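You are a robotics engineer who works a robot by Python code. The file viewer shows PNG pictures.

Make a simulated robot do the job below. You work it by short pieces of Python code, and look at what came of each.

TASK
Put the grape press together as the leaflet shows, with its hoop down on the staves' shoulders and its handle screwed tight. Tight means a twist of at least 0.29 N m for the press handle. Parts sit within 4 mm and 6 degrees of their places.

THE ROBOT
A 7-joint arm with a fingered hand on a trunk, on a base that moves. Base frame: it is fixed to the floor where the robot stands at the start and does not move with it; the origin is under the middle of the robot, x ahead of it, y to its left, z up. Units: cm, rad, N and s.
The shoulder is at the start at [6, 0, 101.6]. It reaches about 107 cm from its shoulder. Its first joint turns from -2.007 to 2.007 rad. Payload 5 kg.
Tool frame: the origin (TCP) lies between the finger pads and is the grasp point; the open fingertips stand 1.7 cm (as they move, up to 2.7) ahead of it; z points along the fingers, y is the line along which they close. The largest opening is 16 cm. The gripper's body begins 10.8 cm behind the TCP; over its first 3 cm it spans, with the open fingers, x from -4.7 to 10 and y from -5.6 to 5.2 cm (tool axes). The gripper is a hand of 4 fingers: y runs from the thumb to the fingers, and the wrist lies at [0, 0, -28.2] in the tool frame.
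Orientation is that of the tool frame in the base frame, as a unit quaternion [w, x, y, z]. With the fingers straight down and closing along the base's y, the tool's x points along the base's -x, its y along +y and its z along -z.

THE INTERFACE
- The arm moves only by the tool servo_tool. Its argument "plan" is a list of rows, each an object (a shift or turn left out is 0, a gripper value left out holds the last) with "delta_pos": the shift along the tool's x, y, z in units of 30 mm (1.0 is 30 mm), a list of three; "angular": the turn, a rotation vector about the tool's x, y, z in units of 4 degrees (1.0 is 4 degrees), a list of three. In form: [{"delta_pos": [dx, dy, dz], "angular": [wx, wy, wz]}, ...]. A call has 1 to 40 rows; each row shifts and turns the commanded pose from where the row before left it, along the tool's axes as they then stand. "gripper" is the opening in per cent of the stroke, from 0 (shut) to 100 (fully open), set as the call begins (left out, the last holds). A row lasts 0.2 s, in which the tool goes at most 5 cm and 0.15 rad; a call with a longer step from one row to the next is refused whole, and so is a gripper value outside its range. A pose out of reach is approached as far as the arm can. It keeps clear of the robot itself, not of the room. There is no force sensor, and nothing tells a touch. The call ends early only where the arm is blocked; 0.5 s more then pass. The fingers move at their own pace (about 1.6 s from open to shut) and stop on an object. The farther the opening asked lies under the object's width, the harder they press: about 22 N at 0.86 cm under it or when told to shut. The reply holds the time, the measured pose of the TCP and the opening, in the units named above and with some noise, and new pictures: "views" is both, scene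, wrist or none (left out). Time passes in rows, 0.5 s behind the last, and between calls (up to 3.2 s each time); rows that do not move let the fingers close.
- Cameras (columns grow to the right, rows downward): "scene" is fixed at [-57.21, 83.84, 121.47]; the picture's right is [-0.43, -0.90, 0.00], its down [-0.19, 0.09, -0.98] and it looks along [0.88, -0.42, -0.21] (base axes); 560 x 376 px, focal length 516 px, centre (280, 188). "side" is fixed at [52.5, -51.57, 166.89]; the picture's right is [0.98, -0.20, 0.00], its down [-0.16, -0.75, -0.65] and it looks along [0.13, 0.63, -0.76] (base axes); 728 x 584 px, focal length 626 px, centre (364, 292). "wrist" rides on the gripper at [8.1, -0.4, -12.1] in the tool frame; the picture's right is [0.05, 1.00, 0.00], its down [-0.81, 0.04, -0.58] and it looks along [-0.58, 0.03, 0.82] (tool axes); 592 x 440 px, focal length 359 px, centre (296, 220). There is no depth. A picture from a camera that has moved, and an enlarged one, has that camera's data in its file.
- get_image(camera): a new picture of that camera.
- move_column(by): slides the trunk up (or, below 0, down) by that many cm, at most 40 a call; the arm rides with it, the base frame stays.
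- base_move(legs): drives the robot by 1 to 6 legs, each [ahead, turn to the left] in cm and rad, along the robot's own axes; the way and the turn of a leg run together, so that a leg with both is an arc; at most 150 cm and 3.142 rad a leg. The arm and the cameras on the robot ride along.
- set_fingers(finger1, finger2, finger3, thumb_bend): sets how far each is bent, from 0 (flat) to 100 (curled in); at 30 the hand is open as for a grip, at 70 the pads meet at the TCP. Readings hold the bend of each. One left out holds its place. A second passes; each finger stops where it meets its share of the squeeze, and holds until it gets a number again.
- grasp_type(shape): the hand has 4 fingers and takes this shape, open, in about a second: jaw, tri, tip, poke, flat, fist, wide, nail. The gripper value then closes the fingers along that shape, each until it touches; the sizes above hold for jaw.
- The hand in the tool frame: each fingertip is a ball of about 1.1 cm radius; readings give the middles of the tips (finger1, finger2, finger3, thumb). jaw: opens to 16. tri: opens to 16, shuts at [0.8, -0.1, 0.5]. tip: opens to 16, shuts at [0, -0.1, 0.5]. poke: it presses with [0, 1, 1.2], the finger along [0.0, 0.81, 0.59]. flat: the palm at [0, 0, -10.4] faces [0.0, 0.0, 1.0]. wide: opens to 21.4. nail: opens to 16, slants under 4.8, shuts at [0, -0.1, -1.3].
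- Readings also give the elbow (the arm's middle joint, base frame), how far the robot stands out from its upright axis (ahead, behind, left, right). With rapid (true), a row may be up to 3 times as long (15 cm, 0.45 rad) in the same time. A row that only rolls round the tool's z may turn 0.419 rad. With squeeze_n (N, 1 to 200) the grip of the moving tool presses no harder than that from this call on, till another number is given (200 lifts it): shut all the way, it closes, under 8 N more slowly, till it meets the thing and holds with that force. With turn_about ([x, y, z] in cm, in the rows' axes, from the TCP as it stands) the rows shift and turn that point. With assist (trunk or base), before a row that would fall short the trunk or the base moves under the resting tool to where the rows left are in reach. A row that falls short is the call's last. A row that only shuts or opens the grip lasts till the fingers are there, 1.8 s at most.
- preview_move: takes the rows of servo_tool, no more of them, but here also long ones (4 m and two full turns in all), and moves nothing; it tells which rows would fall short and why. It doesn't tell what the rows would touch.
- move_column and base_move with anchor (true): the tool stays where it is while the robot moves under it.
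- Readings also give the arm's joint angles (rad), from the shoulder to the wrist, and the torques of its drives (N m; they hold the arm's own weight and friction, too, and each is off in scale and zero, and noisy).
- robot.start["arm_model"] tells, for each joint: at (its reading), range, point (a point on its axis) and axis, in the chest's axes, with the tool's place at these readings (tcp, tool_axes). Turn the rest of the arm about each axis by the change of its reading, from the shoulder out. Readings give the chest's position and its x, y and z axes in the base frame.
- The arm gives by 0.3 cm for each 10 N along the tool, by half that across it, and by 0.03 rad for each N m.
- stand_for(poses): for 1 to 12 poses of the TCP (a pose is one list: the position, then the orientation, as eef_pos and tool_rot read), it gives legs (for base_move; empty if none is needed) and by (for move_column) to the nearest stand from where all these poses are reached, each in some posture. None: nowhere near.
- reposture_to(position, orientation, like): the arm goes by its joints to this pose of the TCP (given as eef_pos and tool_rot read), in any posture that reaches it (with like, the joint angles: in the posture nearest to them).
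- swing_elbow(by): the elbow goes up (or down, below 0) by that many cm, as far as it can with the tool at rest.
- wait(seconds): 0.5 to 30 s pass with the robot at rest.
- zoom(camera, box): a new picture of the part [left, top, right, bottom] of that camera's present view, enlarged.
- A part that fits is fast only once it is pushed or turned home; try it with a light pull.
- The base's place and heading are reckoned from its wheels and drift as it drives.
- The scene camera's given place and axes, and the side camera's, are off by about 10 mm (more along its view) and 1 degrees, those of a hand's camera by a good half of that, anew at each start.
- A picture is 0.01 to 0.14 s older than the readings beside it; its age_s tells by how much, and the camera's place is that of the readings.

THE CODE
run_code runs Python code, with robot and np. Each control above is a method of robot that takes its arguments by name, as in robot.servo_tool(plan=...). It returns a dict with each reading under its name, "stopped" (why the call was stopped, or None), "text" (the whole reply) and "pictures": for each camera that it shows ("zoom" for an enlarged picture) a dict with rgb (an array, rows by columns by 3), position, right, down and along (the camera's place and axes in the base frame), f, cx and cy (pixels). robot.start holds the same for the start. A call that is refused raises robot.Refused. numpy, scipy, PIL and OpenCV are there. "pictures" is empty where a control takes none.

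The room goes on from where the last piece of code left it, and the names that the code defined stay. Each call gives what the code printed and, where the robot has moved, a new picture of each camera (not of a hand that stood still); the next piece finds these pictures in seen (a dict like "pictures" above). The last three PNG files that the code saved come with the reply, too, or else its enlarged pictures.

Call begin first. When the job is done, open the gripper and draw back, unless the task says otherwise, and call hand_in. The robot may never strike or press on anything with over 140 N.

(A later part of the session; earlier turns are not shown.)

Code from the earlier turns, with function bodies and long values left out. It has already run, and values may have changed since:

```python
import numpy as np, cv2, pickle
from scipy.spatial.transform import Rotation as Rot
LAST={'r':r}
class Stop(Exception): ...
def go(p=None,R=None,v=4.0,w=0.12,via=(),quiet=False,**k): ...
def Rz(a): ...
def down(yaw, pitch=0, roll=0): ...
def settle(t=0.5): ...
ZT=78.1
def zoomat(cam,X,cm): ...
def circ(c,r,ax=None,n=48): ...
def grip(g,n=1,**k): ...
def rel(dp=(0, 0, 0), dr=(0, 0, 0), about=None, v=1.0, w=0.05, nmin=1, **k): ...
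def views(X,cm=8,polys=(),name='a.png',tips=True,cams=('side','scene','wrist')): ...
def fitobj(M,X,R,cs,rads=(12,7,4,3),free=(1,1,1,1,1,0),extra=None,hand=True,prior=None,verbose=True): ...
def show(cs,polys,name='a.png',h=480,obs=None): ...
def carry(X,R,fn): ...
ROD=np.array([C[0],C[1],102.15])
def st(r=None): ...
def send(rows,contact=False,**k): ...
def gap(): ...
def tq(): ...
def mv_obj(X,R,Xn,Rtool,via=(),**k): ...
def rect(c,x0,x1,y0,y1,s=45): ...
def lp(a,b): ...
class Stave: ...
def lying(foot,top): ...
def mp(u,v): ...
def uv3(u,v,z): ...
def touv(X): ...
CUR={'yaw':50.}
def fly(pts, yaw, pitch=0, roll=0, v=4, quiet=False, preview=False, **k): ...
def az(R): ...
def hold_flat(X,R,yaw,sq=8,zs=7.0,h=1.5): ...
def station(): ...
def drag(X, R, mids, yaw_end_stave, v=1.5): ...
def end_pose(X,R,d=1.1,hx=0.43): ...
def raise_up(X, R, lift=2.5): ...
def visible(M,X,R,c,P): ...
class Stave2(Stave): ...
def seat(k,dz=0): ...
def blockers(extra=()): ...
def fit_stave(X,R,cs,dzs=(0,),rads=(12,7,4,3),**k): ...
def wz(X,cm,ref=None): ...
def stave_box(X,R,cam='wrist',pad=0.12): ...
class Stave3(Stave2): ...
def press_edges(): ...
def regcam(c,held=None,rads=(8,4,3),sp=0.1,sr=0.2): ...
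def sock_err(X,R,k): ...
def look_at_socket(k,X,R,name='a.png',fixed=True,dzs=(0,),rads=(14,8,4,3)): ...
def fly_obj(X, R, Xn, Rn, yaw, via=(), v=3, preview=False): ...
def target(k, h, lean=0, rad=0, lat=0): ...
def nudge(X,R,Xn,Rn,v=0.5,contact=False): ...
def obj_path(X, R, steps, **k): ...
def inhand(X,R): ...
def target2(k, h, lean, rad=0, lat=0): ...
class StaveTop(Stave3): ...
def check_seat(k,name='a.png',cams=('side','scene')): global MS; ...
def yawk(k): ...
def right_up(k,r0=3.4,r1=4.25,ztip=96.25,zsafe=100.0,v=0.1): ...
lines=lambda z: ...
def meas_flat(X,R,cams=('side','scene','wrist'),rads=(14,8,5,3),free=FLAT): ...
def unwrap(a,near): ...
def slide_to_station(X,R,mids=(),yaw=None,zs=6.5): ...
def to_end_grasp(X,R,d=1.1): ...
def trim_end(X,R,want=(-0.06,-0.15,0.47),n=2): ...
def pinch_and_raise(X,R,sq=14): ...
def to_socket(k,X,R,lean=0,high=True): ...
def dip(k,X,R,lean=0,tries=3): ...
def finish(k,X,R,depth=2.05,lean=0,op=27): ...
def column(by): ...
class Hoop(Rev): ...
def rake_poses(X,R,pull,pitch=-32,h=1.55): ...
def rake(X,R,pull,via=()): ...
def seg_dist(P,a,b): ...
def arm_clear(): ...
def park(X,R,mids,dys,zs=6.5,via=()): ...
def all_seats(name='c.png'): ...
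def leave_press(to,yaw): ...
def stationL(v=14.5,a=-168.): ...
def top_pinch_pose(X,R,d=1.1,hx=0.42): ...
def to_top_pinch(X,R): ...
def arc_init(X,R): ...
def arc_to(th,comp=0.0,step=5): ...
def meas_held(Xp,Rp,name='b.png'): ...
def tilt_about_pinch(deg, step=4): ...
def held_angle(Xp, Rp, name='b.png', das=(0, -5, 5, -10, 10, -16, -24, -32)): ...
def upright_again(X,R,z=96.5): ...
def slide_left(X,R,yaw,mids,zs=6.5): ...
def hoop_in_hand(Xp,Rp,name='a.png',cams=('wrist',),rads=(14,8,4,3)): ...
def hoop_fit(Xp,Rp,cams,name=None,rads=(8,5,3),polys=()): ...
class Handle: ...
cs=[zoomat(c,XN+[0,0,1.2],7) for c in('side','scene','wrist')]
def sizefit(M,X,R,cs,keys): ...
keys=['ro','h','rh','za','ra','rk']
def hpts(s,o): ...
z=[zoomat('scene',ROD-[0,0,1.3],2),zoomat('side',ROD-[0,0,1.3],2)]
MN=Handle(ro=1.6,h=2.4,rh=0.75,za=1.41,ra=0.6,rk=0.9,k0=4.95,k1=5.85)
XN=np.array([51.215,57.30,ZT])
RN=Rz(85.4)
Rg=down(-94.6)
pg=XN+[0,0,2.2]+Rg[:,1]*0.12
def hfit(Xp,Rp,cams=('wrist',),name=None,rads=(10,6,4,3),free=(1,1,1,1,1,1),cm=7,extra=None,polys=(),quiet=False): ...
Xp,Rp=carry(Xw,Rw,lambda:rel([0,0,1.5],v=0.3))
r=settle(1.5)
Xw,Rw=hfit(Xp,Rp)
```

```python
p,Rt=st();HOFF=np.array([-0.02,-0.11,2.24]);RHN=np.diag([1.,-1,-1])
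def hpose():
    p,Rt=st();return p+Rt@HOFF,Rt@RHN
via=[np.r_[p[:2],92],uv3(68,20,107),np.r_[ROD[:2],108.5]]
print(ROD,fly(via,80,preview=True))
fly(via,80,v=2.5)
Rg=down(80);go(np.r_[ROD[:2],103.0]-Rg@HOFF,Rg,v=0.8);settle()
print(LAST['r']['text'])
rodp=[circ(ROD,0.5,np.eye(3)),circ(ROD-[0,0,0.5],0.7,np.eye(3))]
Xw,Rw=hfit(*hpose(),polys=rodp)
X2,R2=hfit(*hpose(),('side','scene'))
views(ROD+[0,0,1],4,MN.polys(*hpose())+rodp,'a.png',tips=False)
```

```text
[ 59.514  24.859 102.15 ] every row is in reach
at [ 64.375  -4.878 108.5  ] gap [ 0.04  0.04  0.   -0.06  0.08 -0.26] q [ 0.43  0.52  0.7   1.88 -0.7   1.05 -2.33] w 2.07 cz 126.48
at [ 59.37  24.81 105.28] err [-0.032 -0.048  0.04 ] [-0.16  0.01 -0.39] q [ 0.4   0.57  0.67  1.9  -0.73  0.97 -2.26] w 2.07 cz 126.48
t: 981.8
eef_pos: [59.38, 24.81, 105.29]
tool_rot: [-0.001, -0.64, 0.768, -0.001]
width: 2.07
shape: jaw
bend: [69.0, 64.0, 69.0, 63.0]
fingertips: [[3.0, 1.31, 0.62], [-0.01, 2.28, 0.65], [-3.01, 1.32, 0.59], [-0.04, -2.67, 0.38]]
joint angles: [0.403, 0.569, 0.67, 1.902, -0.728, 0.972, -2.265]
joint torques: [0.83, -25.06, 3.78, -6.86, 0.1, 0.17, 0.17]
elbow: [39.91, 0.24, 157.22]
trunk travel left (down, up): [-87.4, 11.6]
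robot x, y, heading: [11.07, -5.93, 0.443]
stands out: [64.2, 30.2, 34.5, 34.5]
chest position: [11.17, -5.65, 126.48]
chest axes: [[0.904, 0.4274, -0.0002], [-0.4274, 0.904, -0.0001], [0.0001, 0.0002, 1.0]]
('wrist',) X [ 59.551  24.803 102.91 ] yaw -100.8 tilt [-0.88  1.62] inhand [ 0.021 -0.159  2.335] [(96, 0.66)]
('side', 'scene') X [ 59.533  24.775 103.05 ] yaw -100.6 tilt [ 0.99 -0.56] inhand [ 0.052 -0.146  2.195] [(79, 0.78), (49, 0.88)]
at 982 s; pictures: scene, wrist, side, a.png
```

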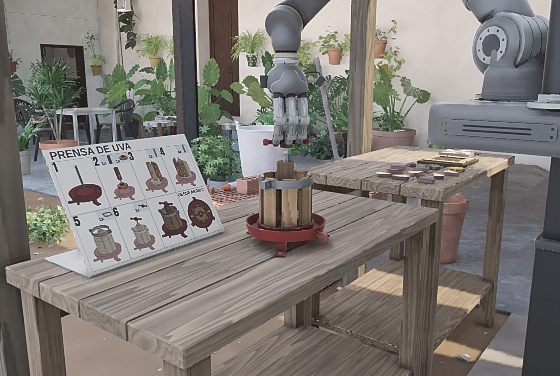

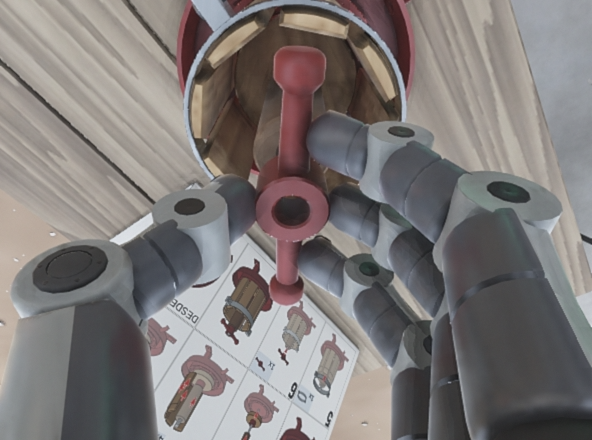

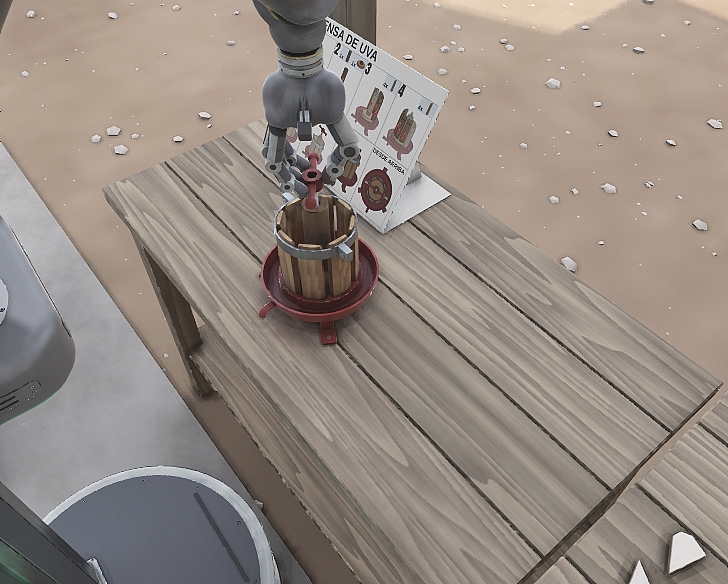

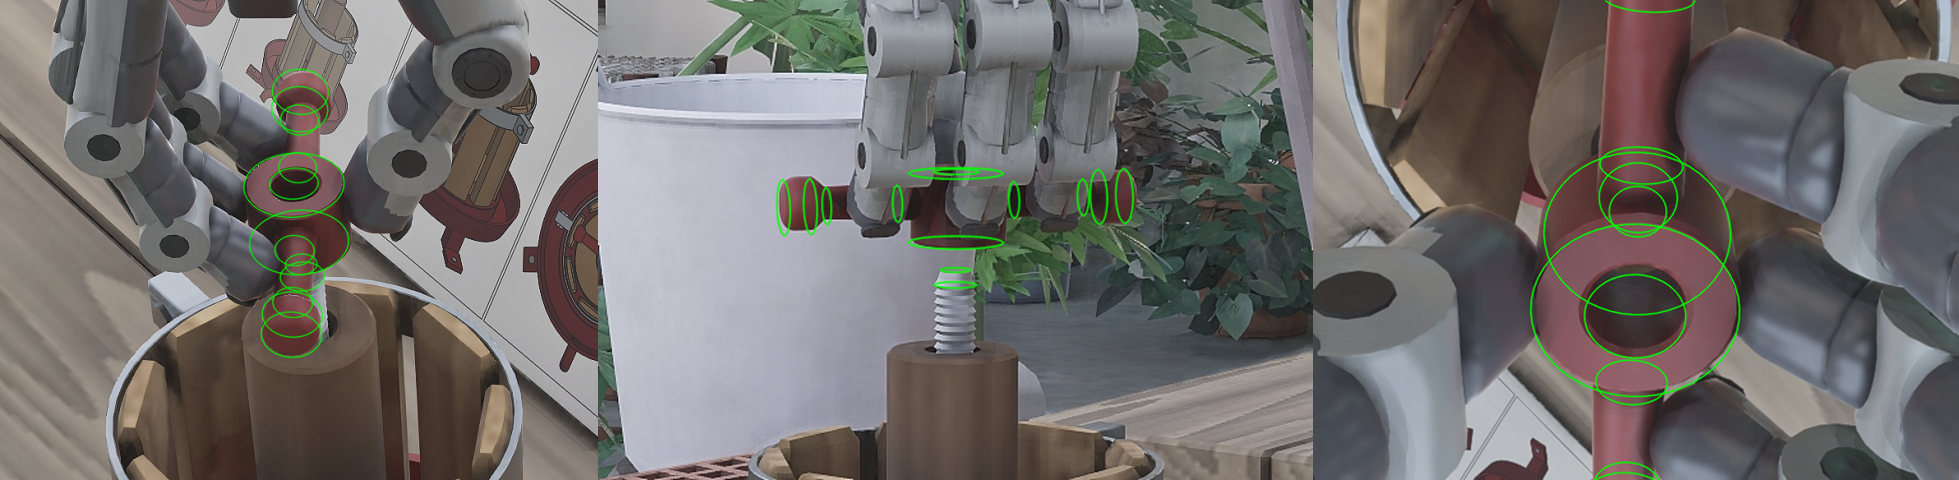

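```python
HOFF=np.array([0.02,-0.14,2.22])
def hz(name=None,Xp=None,Rp=None,cams=('side','scene')):
    if Xp is None: Xp,Rp=hpose()
    return hfit(Xp,Rp,cams,name,rads=(10,6,4,3))
for z in (102.4,102.0,101.7,101.45,101.2):
    go(np.r_[ROD[:2],z]-Rg@HOFF,Rg,v=0.12,contact=True,quiet=True);print(z,gap(),tq(),LAST['r']['width']);X2,R2=hz()
    if X2[2]>z+0.17: break
views(ROD+[0,0,0],4,[],'a.png',tips=False)
```

```text
102.4 [ 0.1  -0.08  0.1  -0.07  0.09  0.34] [  0.24 -24.72   4.11  -5.72   0.17  -0.03   0.2 ] 2.07
('side', 'scene') X [ 59.634  24.791 102.42 ] yaw -100.3 tilt [-3.8   0.23] inhand [ 0.066 -0.269  2.2  ] [(83, 0.68), (51, 0.58)]
102.0 [ 0.05 -0.04  0.04 -0.07  0.09  0.18] [  0.4  -24.27   4.14  -6.13   0.09   0.07   0.15] 2.08
('side', 'scene') X [ 59.547  24.75  102.059] yaw -100.5 tilt [ 0.77 -0.31] inhand [ 0.121 -0.191  2.161] [(82, 0.91), (47, 0.78)]
101.7 [ 0.03  0.12  0.15 -0.07  0.09  0.18] [  1.46 -24.56   3.68  -6.35   0.04   0.1    0.18] 2.08
('side', 'scene') X [ 59.619  24.819 101.776] yaw -100.3 tilt [-3.2   0.19] inhand [ 0.041 -0.251  2.144] [(82, 0.75), (49, 0.56)]
101.45 [ 0.02 -0.02  0.01 -0.07  0.09  0.34] [  1.83 -24.18   3.67  -5.58   0.01   0.41   0.13] 2.04
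('side', 'scene') X [ 59.614  24.815 101.535] yaw -100.1 tilt [-3.59  0.31] inhand [ 0.046 -0.246  2.135] [(80, 0.65), (47, 0.65)]
101.2 [ 0.09  0.15  0.01 -0.07  0.09  0.18] [  1.57 -24.64   3.41  -6.42  -0.18   0.17   0.14] 2.04
('side', 'scene') X [ 59.595  24.83  101.256] yaw -100.1 tilt [-3.32  0.09] inhand [ 0.034 -0.225  2.164] [(81, 0.56), (52, 0.67)]
at 989 s; pictures: scene, wrist, side, a.png
```

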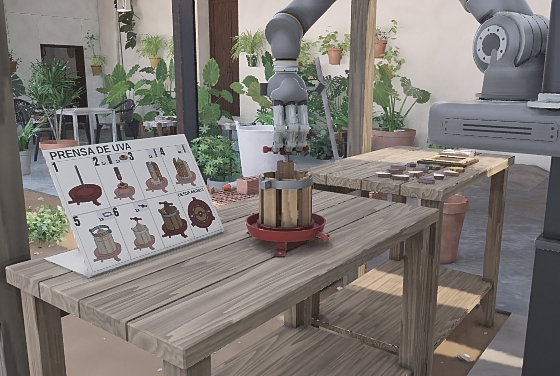

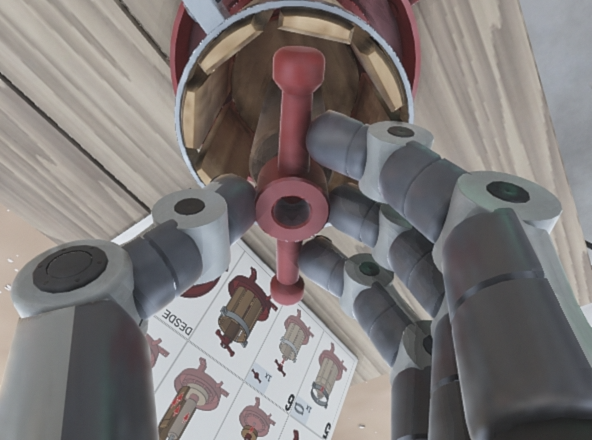

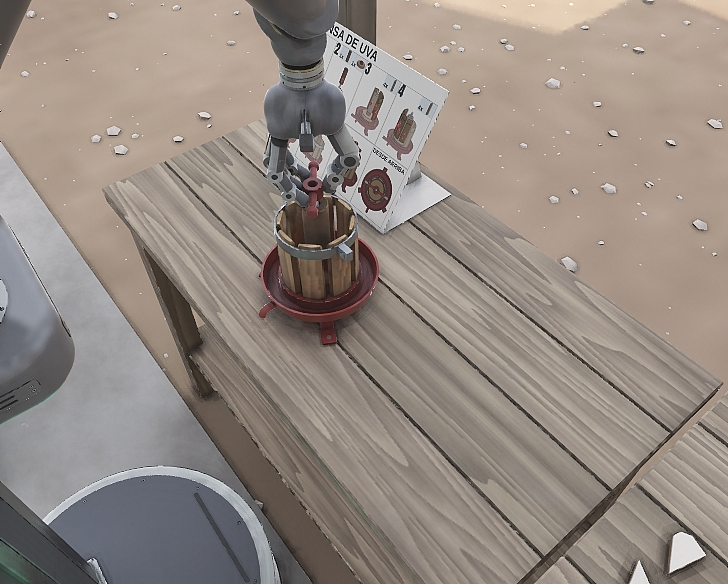

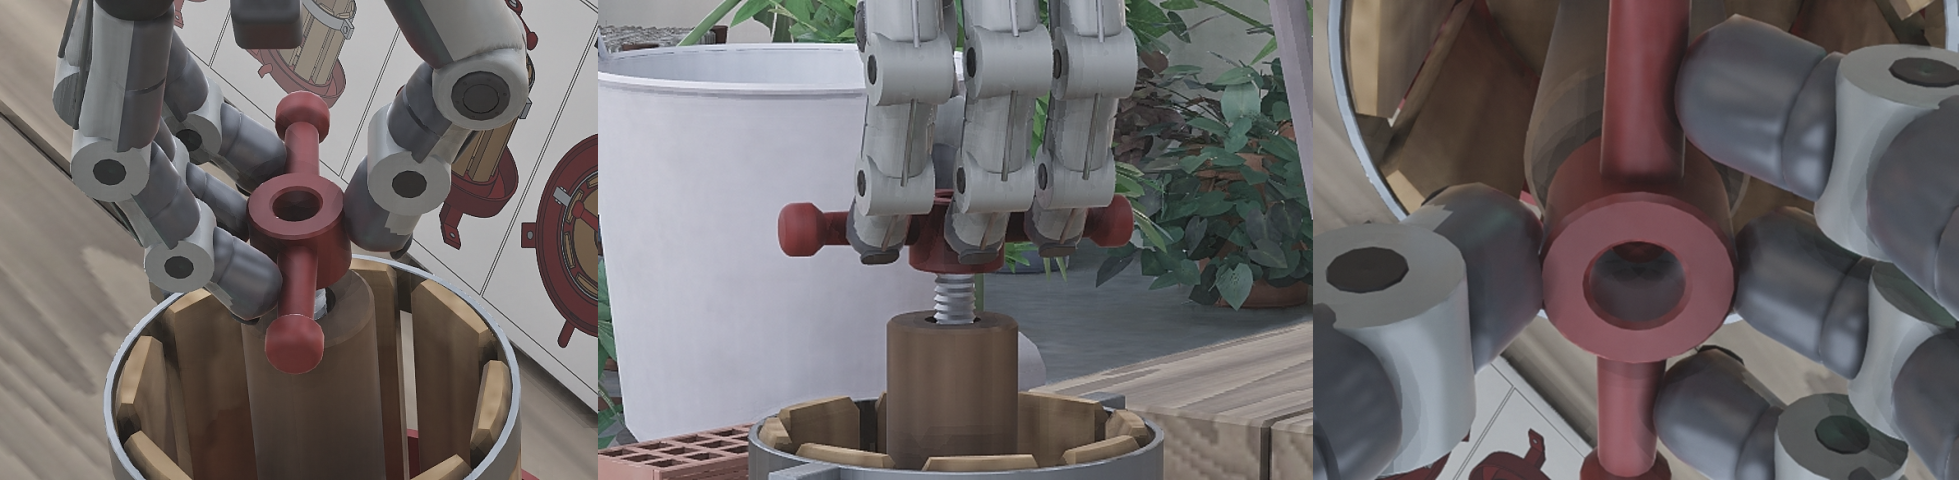

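```python
def hz(z0=None,yaw=None,name=None,cams=('side','scene'),quiet=False):
    Xp,Rp=hpose();z0=Xp[2] if z0 is None else z0
    yaw=np.degrees(np.arctan2(Rp[1,0],Rp[0,0])) if yaw is None else yaw
    cs=[zoomat(c,np.r_[ROD[:2],z0+1.3],7) for c in cams]
    X,R=fitobj(MN,np.r_[ROD[:2],z0],Rz(yaw),cs,rads=(12,7,4,3),free=(0,0,1,0,0,1),verbose=False)
    y=unwrap(np.degrees(np.arctan2(R[1,0],R[0,0])),yaw)
    if not quiet: print('  handle z %.3f yaw %.1f'%(X[2],y),[(int(a),b) for a,b in fitobj.q])
    if name: show(cs,MN.polys(X,R),name)
    return X[2],y
for z in (101.0,100.8,100.6,100.4,100.2,100.0,99.8):
    go(np.r_[ROD[:2],z]-Rg@HOFF,Rg,v=0.1,contact=True,quiet=True);print(z,gap(),tq(),LAST['r']['width']);zz,yy=hz()
    if zz>z+0.17: break
views(ROD+[0,0,-1],4,[],'a.png',tips=False)
```

```text
101.0 [ 0.03 -0.04 -0.04 -0.07  0.09  0.18] [  0.79 -24.87   3.63  -6.49  -0.03   0.17   0.22] 2.03
  handle z 101.016 yaw -100.0 [(70, 0.82), (52, 0.85)]
100.8 [-0.16  0.12  0.08 -0.07  0.09  0.34] [  2.1  -23.93   3.38  -5.03  -0.05   0.65   0.23] 2.03
  handle z 100.840 yaw -100.2 [(85, 0.72), (52, 1.0)]
100.6 [-0.07  0.05  0.15 -0.07  0.09  0.34] [  1.3  -23.58   2.84  -5.64  -0.26   0.74   0.14] 2.02
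  handle z 100.646 yaw -100.2 [(83, 0.69), (51, 0.63)]
100.4 [-0.07  0.06  0.3  -0.07  0.09  0.18] [  2.44 -21.34   1.7   -5.06  -0.39   0.55   0.12] 2.03
  handle z 100.643 yaw -100.2 [(89, 0.64), (46, 0.68)]
at 992 s; pictures: scene, wrist, side, a.png
```

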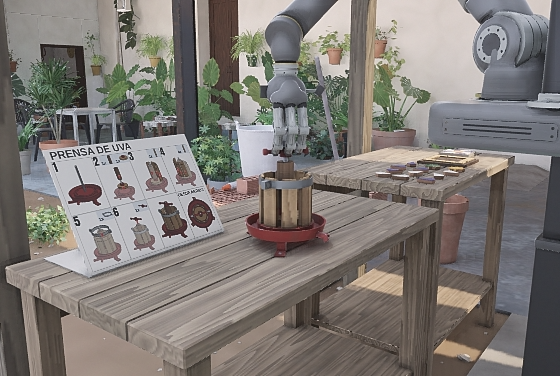

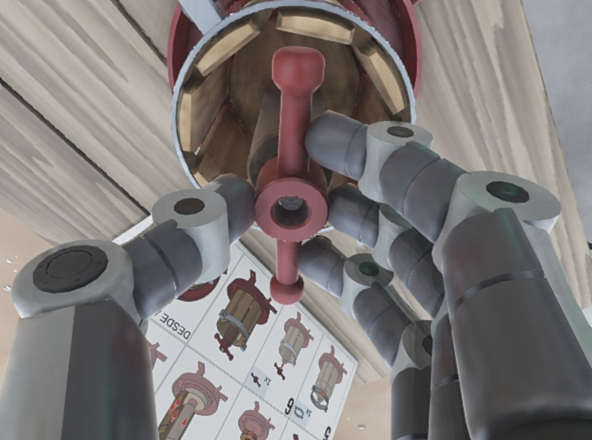

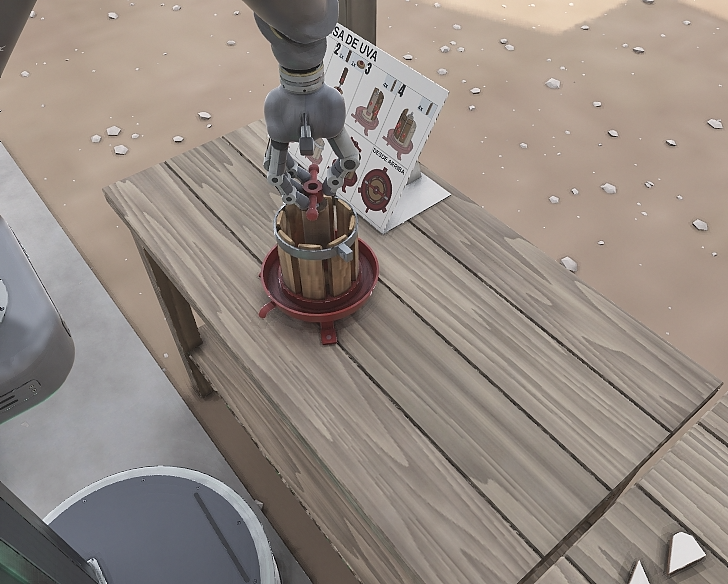

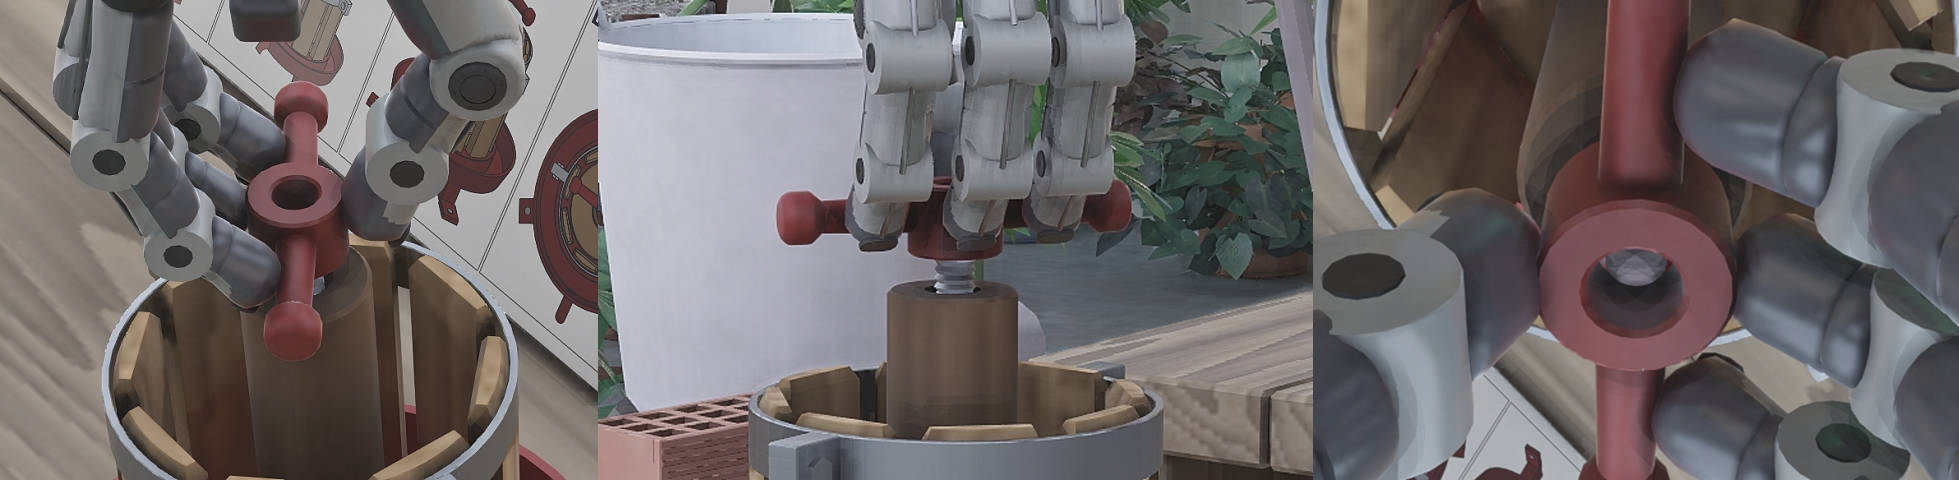

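```python
AX=ROD[:2]+np.array([-0.03,0.04]);SC={'z':100.45,'pitch':0.3,'tot':0}
def turn(deg,dz=None,step=8.0,look=True):
    y0=CUR['yaw'];z0=SC['z'];dz=SC['pitch']*deg/360 if dz is None else dz
    n=max(2,int(np.ceil(abs(deg)/step)));poses=[]
    for a in np.linspace(0,1,n+1)[1:]:
        R=down(y0-deg*a);poses.append((np.r_[AX,z0-dz*a]-R@HOFF,R))
    p,R=st();rows=[]
    for p1,R1 in poses:
        rows.append({'delta_pos':[float(x) for x in R.T@(p1-p)/3],'angular':[float(x) for x in np.degrees(Rot.from_matrix(R.T@R1).as_rotvec())/4]});p,R=p1,R1
    r=send(rows,contact=True);CUR['yaw']=y0-deg;SC['z']=z0-dz;SC['tot']+=deg
    ft=np.array(r['fingertips'])
    print('tot %.0f head %.0f zc %.2f'%(SC['tot'],CUR['yaw'],SC['z']),'gap',gap(),'tq',tq(),'q7',r['joint angles'][6],'tips',ft[:,1])
    if look: return hz(z0=SC['z']+0.1)
for i in range(3): zz,yy=turn(45)
views(ROD+[0,0,-1],4,[],'a.png',tips=False)
```

```text
tot 45 head 35 zc 100.41 gap [ 0.09  0.07  0.28  0.25 -0.04  0.17] tq [  0.42 -23.28   2.69  -5.01   0.06   0.01   0.2 ] q7 -1.52 tips [ 1.31  2.28  1.32 -2.67]
  handle z 100.606 yaw -144.9 [(76, 0.69), (33, 0.83)]
tot 90 head -10 zc 100.38 gap [ 0.09 -0.1   0.21 -0.1   0.12  0.13] tq [  0.1  -22.63   2.45  -4.6    0.24   0.43   0.22] q7 -0.834 tips [ 1.31  2.31  1.32 -2.67]
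  handle z 100.629 yaw 170.8 [(71, 0.62), (50, 0.59)]
tot 135 head -55 zc 100.34 gap [ 0.03 -0.    0.22 -0.05 -0.1   0.23] tq [ -0.62 -22.95   1.44  -5.69   0.29  -0.56   0.24] q7 -0.159 tips [ 1.21  2.31  1.32 -2.67]
  handle z 100.557 yaw 126.5 [(79, 1.08), (82, 0.53)]
at 997 s; pictures: scene, wrist, side, a.png
```

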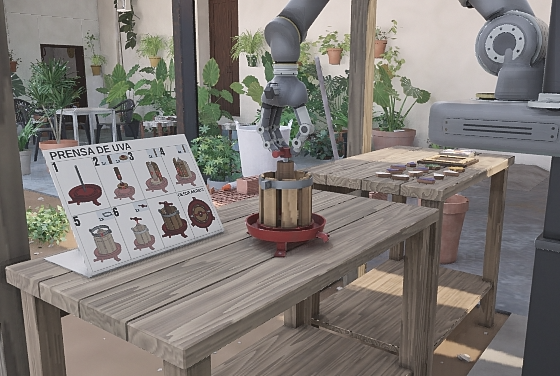

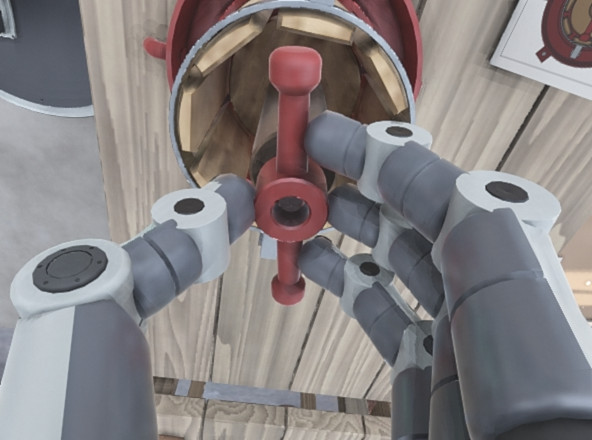

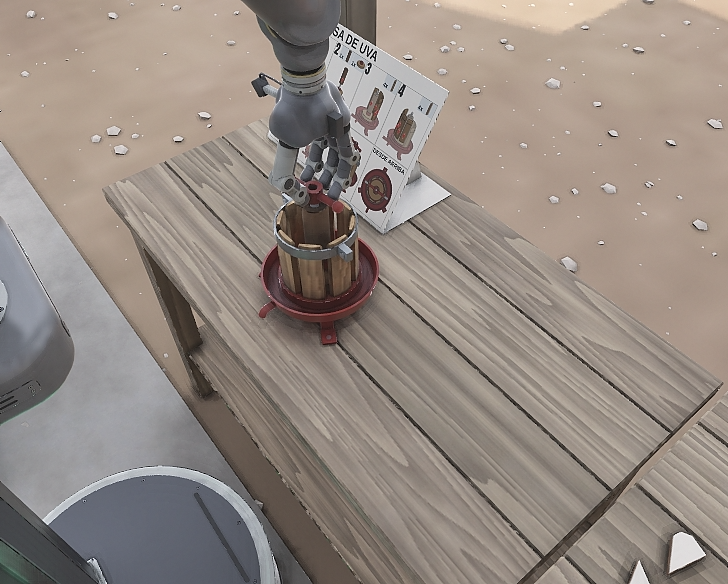

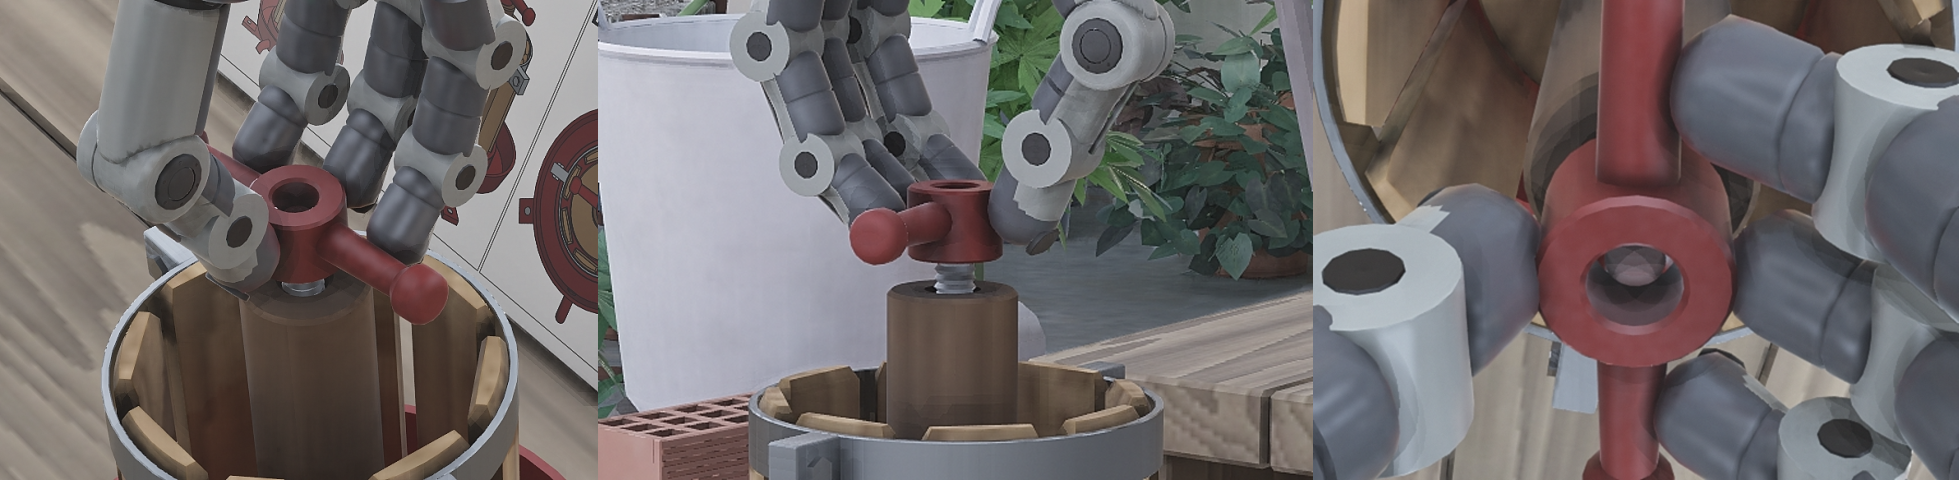

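```python
for i in range(3): zz,yy=turn(50)
# light pull
rel([0,0,0.45],v=0.1,contact=True);print('pull',gap(),tq());hz(z0=zz)
rel([0,0,-0.25],v=0.1,contact=True);print(gap(),tq());SC['z']+=0.2
zz,yy=hz(z0=zz,name='a.png')
```

```text
tot 185 head -105 zc 100.30 gap [-0.05 -0.13  0.21  0.02  0.16 -0.02] tq [ -0.27 -23.45   0.    -5.62   0.25  -0.77   0.15] q7 0.583 tips [ 1.35  2.31  1.32 -2.67]
  handle z 100.495 yaw 76.1 [(84, 0.8), (91, 0.6)]
tot 235 head -155 zc 100.25 gap [ 0.01 -0.06  0.09  0.25 -0.06  0.29] tq [  0.2  -22.66  -0.88  -6.74   0.16  -0.76   0.19] q7 1.312 tips [ 1.35  2.31  1.32 -2.67]
  handle z 100.476 yaw 26.0 [(17, 0.89), (92, 0.76)]
tot 285 head -205 zc 100.21 gap [ 0.05 -0.05  0.15 -0.   -0.    0.04] tq [  1.46 -21.91  -2.51  -5.57  -0.08  -0.71   0.18] q7 2.051 tips [ 1.35  2.31  1.32 -2.67]
  handle z 100.444 yaw -24.1 [(17, 1.25), (51, 0.43)]
pull [-0.04 -0.04 -0.19 -0.06  0.25  0.29] [  1.95 -26.45  -3.45  -6.89  -0.14  -0.72   0.19]
  handle z 100.426 yaw -24.3 [(17, 1.1), (54, 0.47)]
[-0.04 -0.04  0.01  0.02  0.11  0.29] [  2.18 -24.47  -2.73  -5.75  -0.12  -0.96   0.18]
  handle z 100.432 yaw -24.4 [(17, 1.14), (56, 0.57)]
at 1005 s; pictures: scene, wrist, side, a.png
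```

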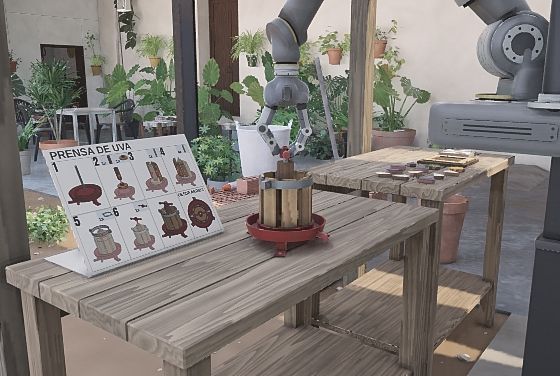

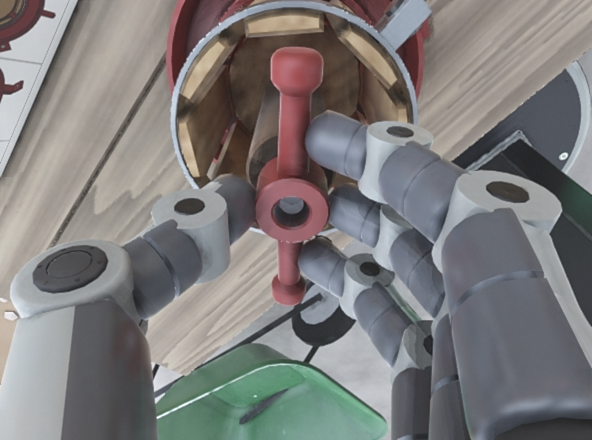

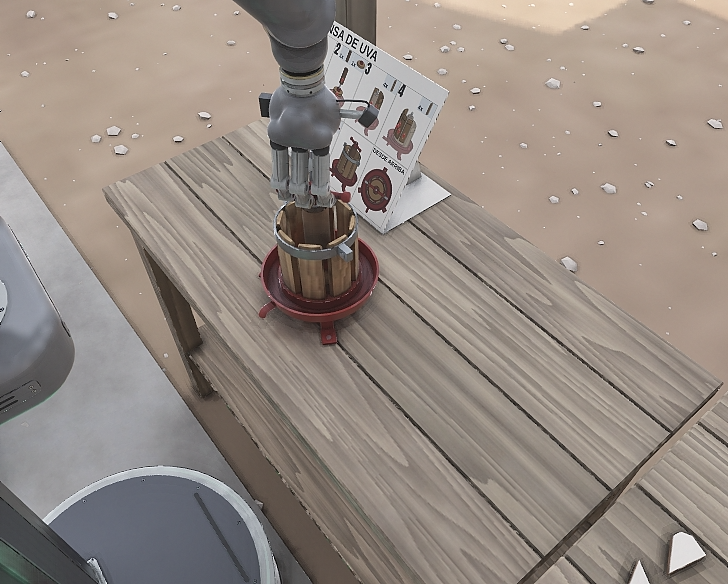

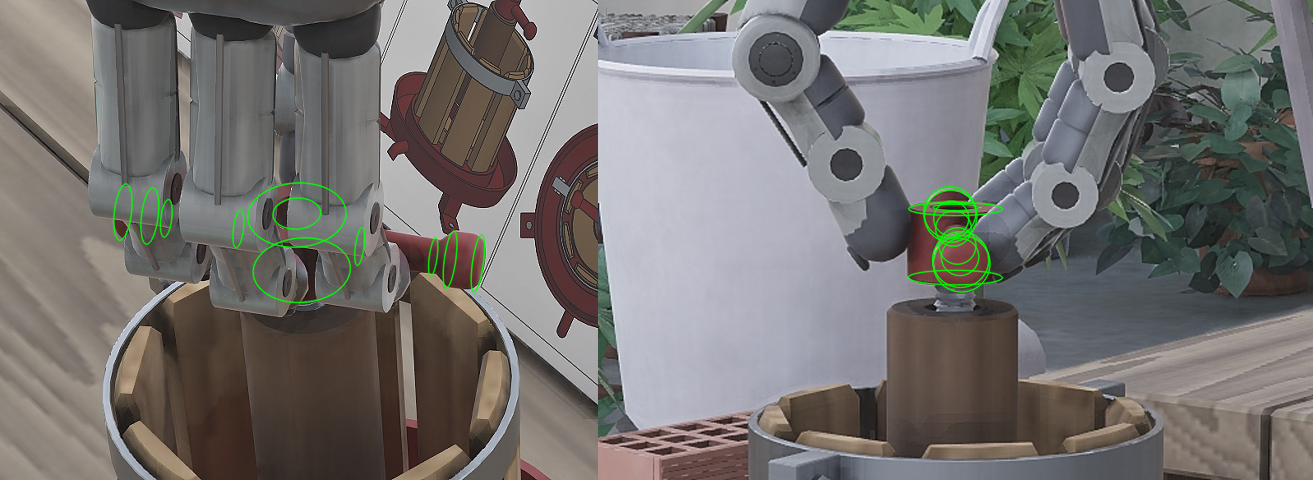

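```python
def regrip(sq=12,back=180,zh=None):
    grip(38,contact=True);settle(0.5)
    rel([0,0,3.3],v=1.2)
    y0=CUR['yaw'];Xp,Rp=hpose()
    zz,yy=hz(z0=SC['z'] if zh is None else zh,yaw=y0+180,cams=('side','scene'),quiet=True)
    y1=unwrap(yy-180+back,y0+back)
    R1=down(y1);P=np.r_[AX,zz]-R1@HOFF
    fly([P+[0,0,3.3]],y1,v=2,quiet=True)
    Xw,Rw=hfit(np.r_[ROD[:2],zz],R1@RHN,free=(1,1,1,0,0,1),quiet=True);yw=unwrap(np.degrees(np.arctan2(Rw[1,0],Rw[0,0]))+180,y1)
    d=(Xw[:2]-ROD[:2])
    if abs(yw-y1)>5 or np.linalg.norm(d)>0.35: print(yw,y1,d);raise Stop('regrip view')
    y2=(y1+yw)/2;R1=down(y2);go(np.r_[AX,zz]-R1@HOFF,R1,v=0.9,quiet=True);CUR['yaw']=y2;SC['z']=zz
    r=grip(0,squeeze_n=sq,contact=True);r=settle(1.0)
    print('regrip z %.3f head %.1f (wrist %.1f) d'%(zz,y2,yw),d,'w',r['width'],np.array(r['fingertips'])[:,1],'gap',gap(),'t7',tq()[6])
    return zz
def stroke(total=180,step=45):
    done=0
    while done<total-1e-6:
        s=min(step,total-done);turn(s,look=False);done+=s
        if tq()[6]>0.36: print('torque rises');return False
    return True
zz=regrip();stroke(180);zz,yy=hz(z0=SC['z'])
zz=regrip();stroke(180);zz,yy=hz(z0=SC['z'],name='a.png')
```

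```text
regrip z 100.450 head -24.2 (wrist -24.0) d [-0.021  0.012] w 2.31 [ 1.13  2.28  1.14 -2.78] gap [ 0.02  0.08 -0.23  0.01 -0.   -0.23] t7 0.24
tot 330 head -69 zc 100.41 gap [ 0.03  0.05 -0.23  0.03 -0.16  0.16] tq [ -0.32 -25.83   0.34  -5.43   0.23  -0.12   0.26] q7 0.007 tips [ 1.13  2.28  1.32 -2.79]
tot 375 head -114 zc 100.37 gap [ 0.2  -0.   -0.06 -0.1  -0.06 -0.12] tq [ -0.13 -25.16  -0.38  -6.05   0.18  -0.14   0.23] q7 0.672 tips [ 1.13  2.23  1.32 -2.79]
tot 420 head -159 zc 100.34 gap [-0.01 -0.05 -0.12 -0.11 -0.02  0.09] tq [  0.26 -25.04  -1.41  -6.51   0.23  -0.35   0.24] q7 1.326 tips [ 1.13  2.23  1.32 -2.79]
tot 465 head -204 zc 100.30 gap [-0.08 -0.19 -0.11  0.02  0.11  0.21] tq [  1.01 -24.05  -3.14  -5.89   0.07  -0.57   0.18] q7 1.981 tips [ 1.13  2.31  1.32 -2.79]
  handle z 100.294 yaw -22.7 [(16, 1.07), (61, 0.52)]
regrip z 100.313 head -23.1 (wrist -23.0) d [-0.076 -0.003] w 2.18 [ 1.35  2.27  1.3  -2.75] gap [ 0.07 -0.07 -0.22  0.21 -0.04 -0.08] t7 0.22
tot 510 head -68 zc 100.28 gap [ 0.14 -0.   -0.26 -0.   -0.    0.07] tq [ -0.06 -27.04   0.64  -6.47   0.21  -0.03   0.09] q7 -0.047 tips [ 1.35  2.27  1.26 -2.75]
tot 555 head -113 zc 100.24 gap [ 0.05 -0.15 -0.3   0.03  0.16  0.22] tq [ -0.67 -27.65  -0.61  -6.98   0.33  -0.4    0.23] q7 0.611 tips [ 1.35  2.27  1.26 -2.75]
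tot 600 head -158 zc 100.20 gap [-0.02 -0.13 -0.19 -0.13  0.09 -0.15] tq [ -0.6  -27.02  -1.48  -8.1    0.39  -0.7    0.25] q7 1.267 tips [ 1.35  2.27  1.26 -2.75]
tot 645 head -203 zc 100.16 gap [ 0.02  0.04 -0.32 -0.14 -0.09  0.1 ] tq [  0.99 -24.75  -3.76  -6.86   0.25  -0.93   0.19] q7 1.904 tips [ 1.35  2.27  1.26 -2.75]
  handle z 100.150 yaw -22.5 [(16, 1.2), (57, 0.53)]
at 1046 s; pictures: scene, wrist, side, a.png
```

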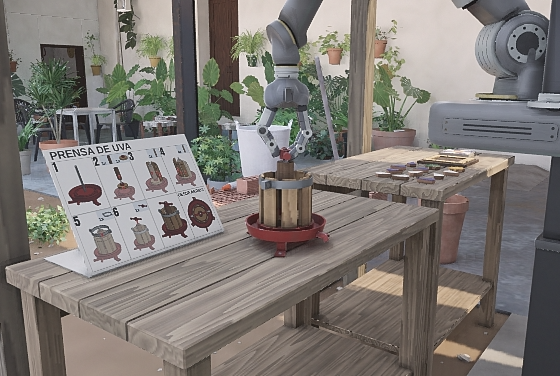

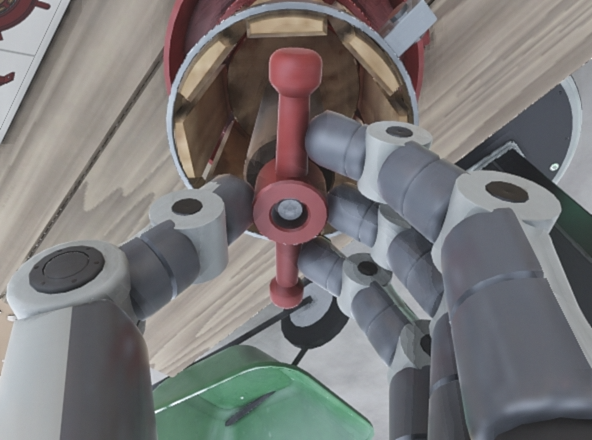

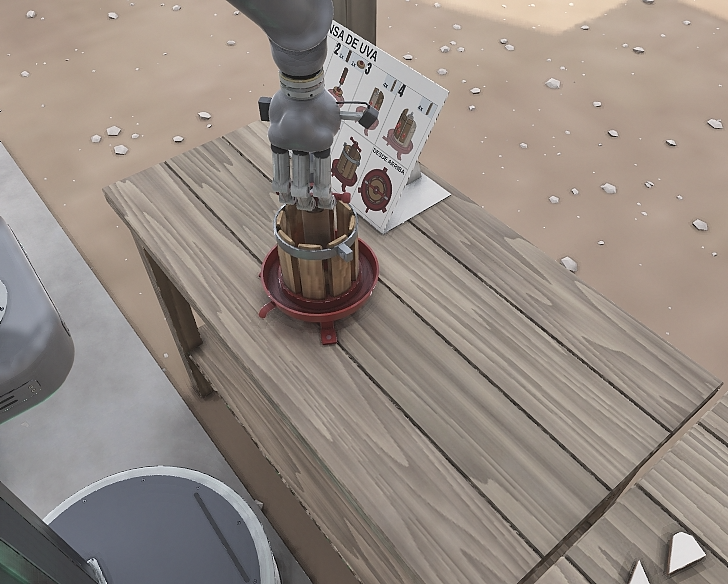

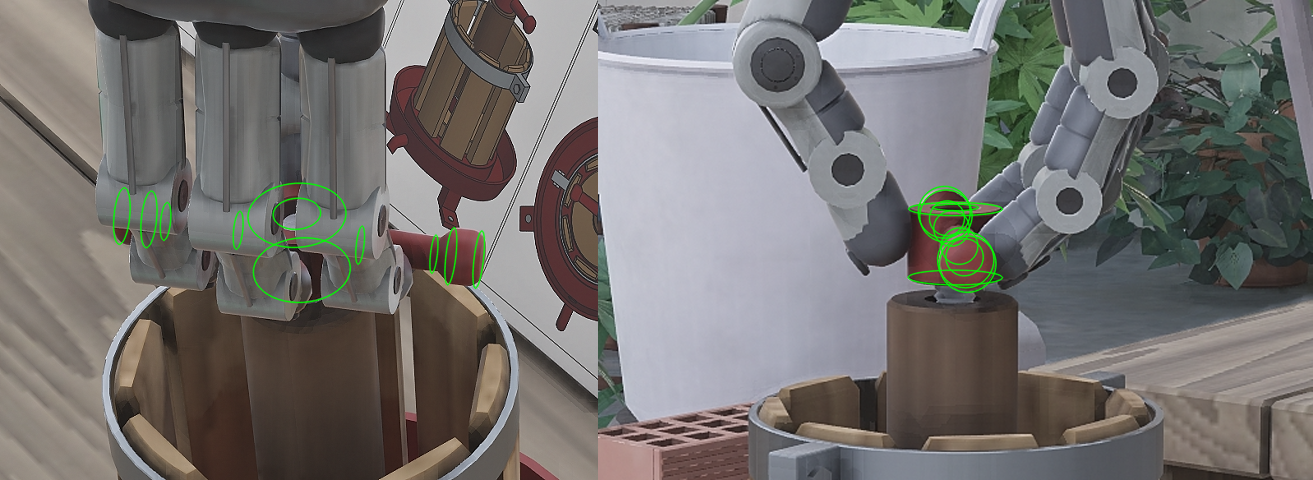

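```python
def regrip2(zh,sq=12,back=180):
    zz=regrip(sq,back,zh);rel([0,0,-0.17],v=0.1,contact=True);SC['z']-=0.17;return zz
for i in range(3):
    zz=regrip2(zz)
    ok=stroke(180 if i<2 else 150,45 if i<2 else 30);zz,yy=hz(z0=zz-0.15)
    if not ok: break
views(ROD+[0,0,-1.5],4,[],'a.png',tips=False)
```

```text
regrip z 100.148 head -22.7 (wrist -22.4) d [-0.05   0.052] w 2.13 [ 1.48  2.24  1.28 -2.73] gap [ 0.09 -0.14 -0.19 -0.01 -0.1   0.27] t7 0.21
tot 690 head -68 zc 99.94 gap [ 0.04 -0.21 -0.18  0.22  0.13  0.11] tq [ -0.83 -25.11   0.51  -6.13   0.38  -0.56   0.22] q7 -0.096 tips [ 1.26  2.24  1.28 -2.73]
tot 735 head -113 zc 99.90 gap [-0.02 -0.11 -0.2  -0.06  0.1  -0.07] tq [  0.56 -24.94  -0.59  -6.26   0.13  -0.81   0.16] q7 0.564 tips [ 1.26  2.24  1.28 -2.73]
tot 780 head -158 zc 99.87 gap [-0.1  -0.   -0.19  0.32  0.18 -0.06] tq [  0.11 -23.52  -2.31  -7.02   0.22  -0.86   0.21] q7 1.206 tips [ 1.26  2.24  1.28 -2.73]
tot 825 head -203 zc 99.83 gap [ 0.01  0.02 -0.17  0.09 -0.13 -0.05] tq [  2.96 -22.91  -4.96  -6.46  -0.19  -1.52   0.24] q7 1.847 tips [ 1.26  2.24  1.28 -2.73]
  handle z 99.997 yaw -22.9 [(15, 1.15), (58, 0.57)]
regrip z 100.005 head -22.4 (wrist -22.1) d [-0.063  0.022] w 2.13 [ 1.42  2.22  1.2  -2.72] gap [ 0.14 -0.08 -0.26 -0.06  0.12  0.1 ] t7 0.11
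tot 870 head -67 zc 99.80 gap [ 0.09 -0.07 -0.05  0.35 -0.1  -0.45] tq [ -0.73 -25.54   0.01  -6.3    0.31  -0.59   0.21] q7 -0.122 tips [ 1.3   2.22  1.18 -2.72]
tot 915 head -112 zc 99.76 gap [ 0.04 -0.08 -0.13  0.06  0.32 -0.31] tq [  0.21 -24.62  -2.08  -7.     0.32  -1.1    0.16] q7 0.525 tips [ 1.3   2.22  1.18 -2.72]
tot 960 head -157 zc 99.72 gap [-0.06 -0.11 -0.15 -0.   -0.   -0.25] tq [  0.87 -24.22  -3.78  -7.04   0.33  -1.82   0.24] q7 1.159 tips [ 1.3   2.22  1.14 -2.72]
tot 1005 head -202 zc 99.69 gap [ 0.01 -0.03 -0.1   0.36  0.05 -0.11] tq [  1.93 -22.83  -4.89  -6.52   0.12  -1.5    0.11] q7 1.782 tips [ 1.3   2.22  1.32 -2.72]
  handle z 99.866 yaw -23.1 [(14, 1.06), (58, 0.46)]
regrip z 99.870 head -23.1 (wrist -22.7) d [-0.111  0.083] w 2.08 [ 1.39  2.38  1.42 -2.75] gap [ 0.11 -0.12 -0.16 -0.01 -0.1  -0.11] t7 0.13
tot 1035 head -53 zc 99.68 gap [-0.01 -0.18 -0.02  0.15  0.05  0.2 ] tq [  0.87 -24.08  -1.31  -5.91   0.05  -0.5    0.21] q7 -0.387 tips [ 1.28  2.38  1.42 -2.75]
tot 1065 head -83 zc 99.65 gap [-0.03 -0.16 -0.02  0.15  0.17 -0.2 ] tq [  0.31 -24.53  -0.8   -7.09   0.17  -0.92   0.27] q7 0.052 tips [ 1.28  2.38  1.42 -2.75]
tot 1095 head -113 zc 99.63 gap [-0.06 -0.13 -0.11  0.19  0.13 -0.19] tq [  1.54 -23.63  -2.76  -6.17  -0.04  -0.82   0.19] q7 0.483 tips [ 1.28  2.39  1.42 -2.75]
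tot 1125 head -143 zc 99.60 gap [-0.05 -0.11 -0.13  0.25 -0.04 -0.21] tq [  2.49 -22.35  -3.55  -6.24  -0.14  -1.42   0.14] q7 0.913 tips [ 1.21  2.39  1.28 -2.75]
tot 1155 head -173 zc 99.58 gap [ 0.07 -0.03 -0.07  0.32  0.36 -0.05] tq [  2.2  -23.4   -4.17  -5.93   0.03  -1.61   0.27] q7 1.332 tips [ 1.21  2.39  1.37 -2.75]
  handle z 99.725 yaw 8.7 [(13, 0.21), (78, 0.78)]
at 1107 s; pictures: scene, wrist, side, a.png
```

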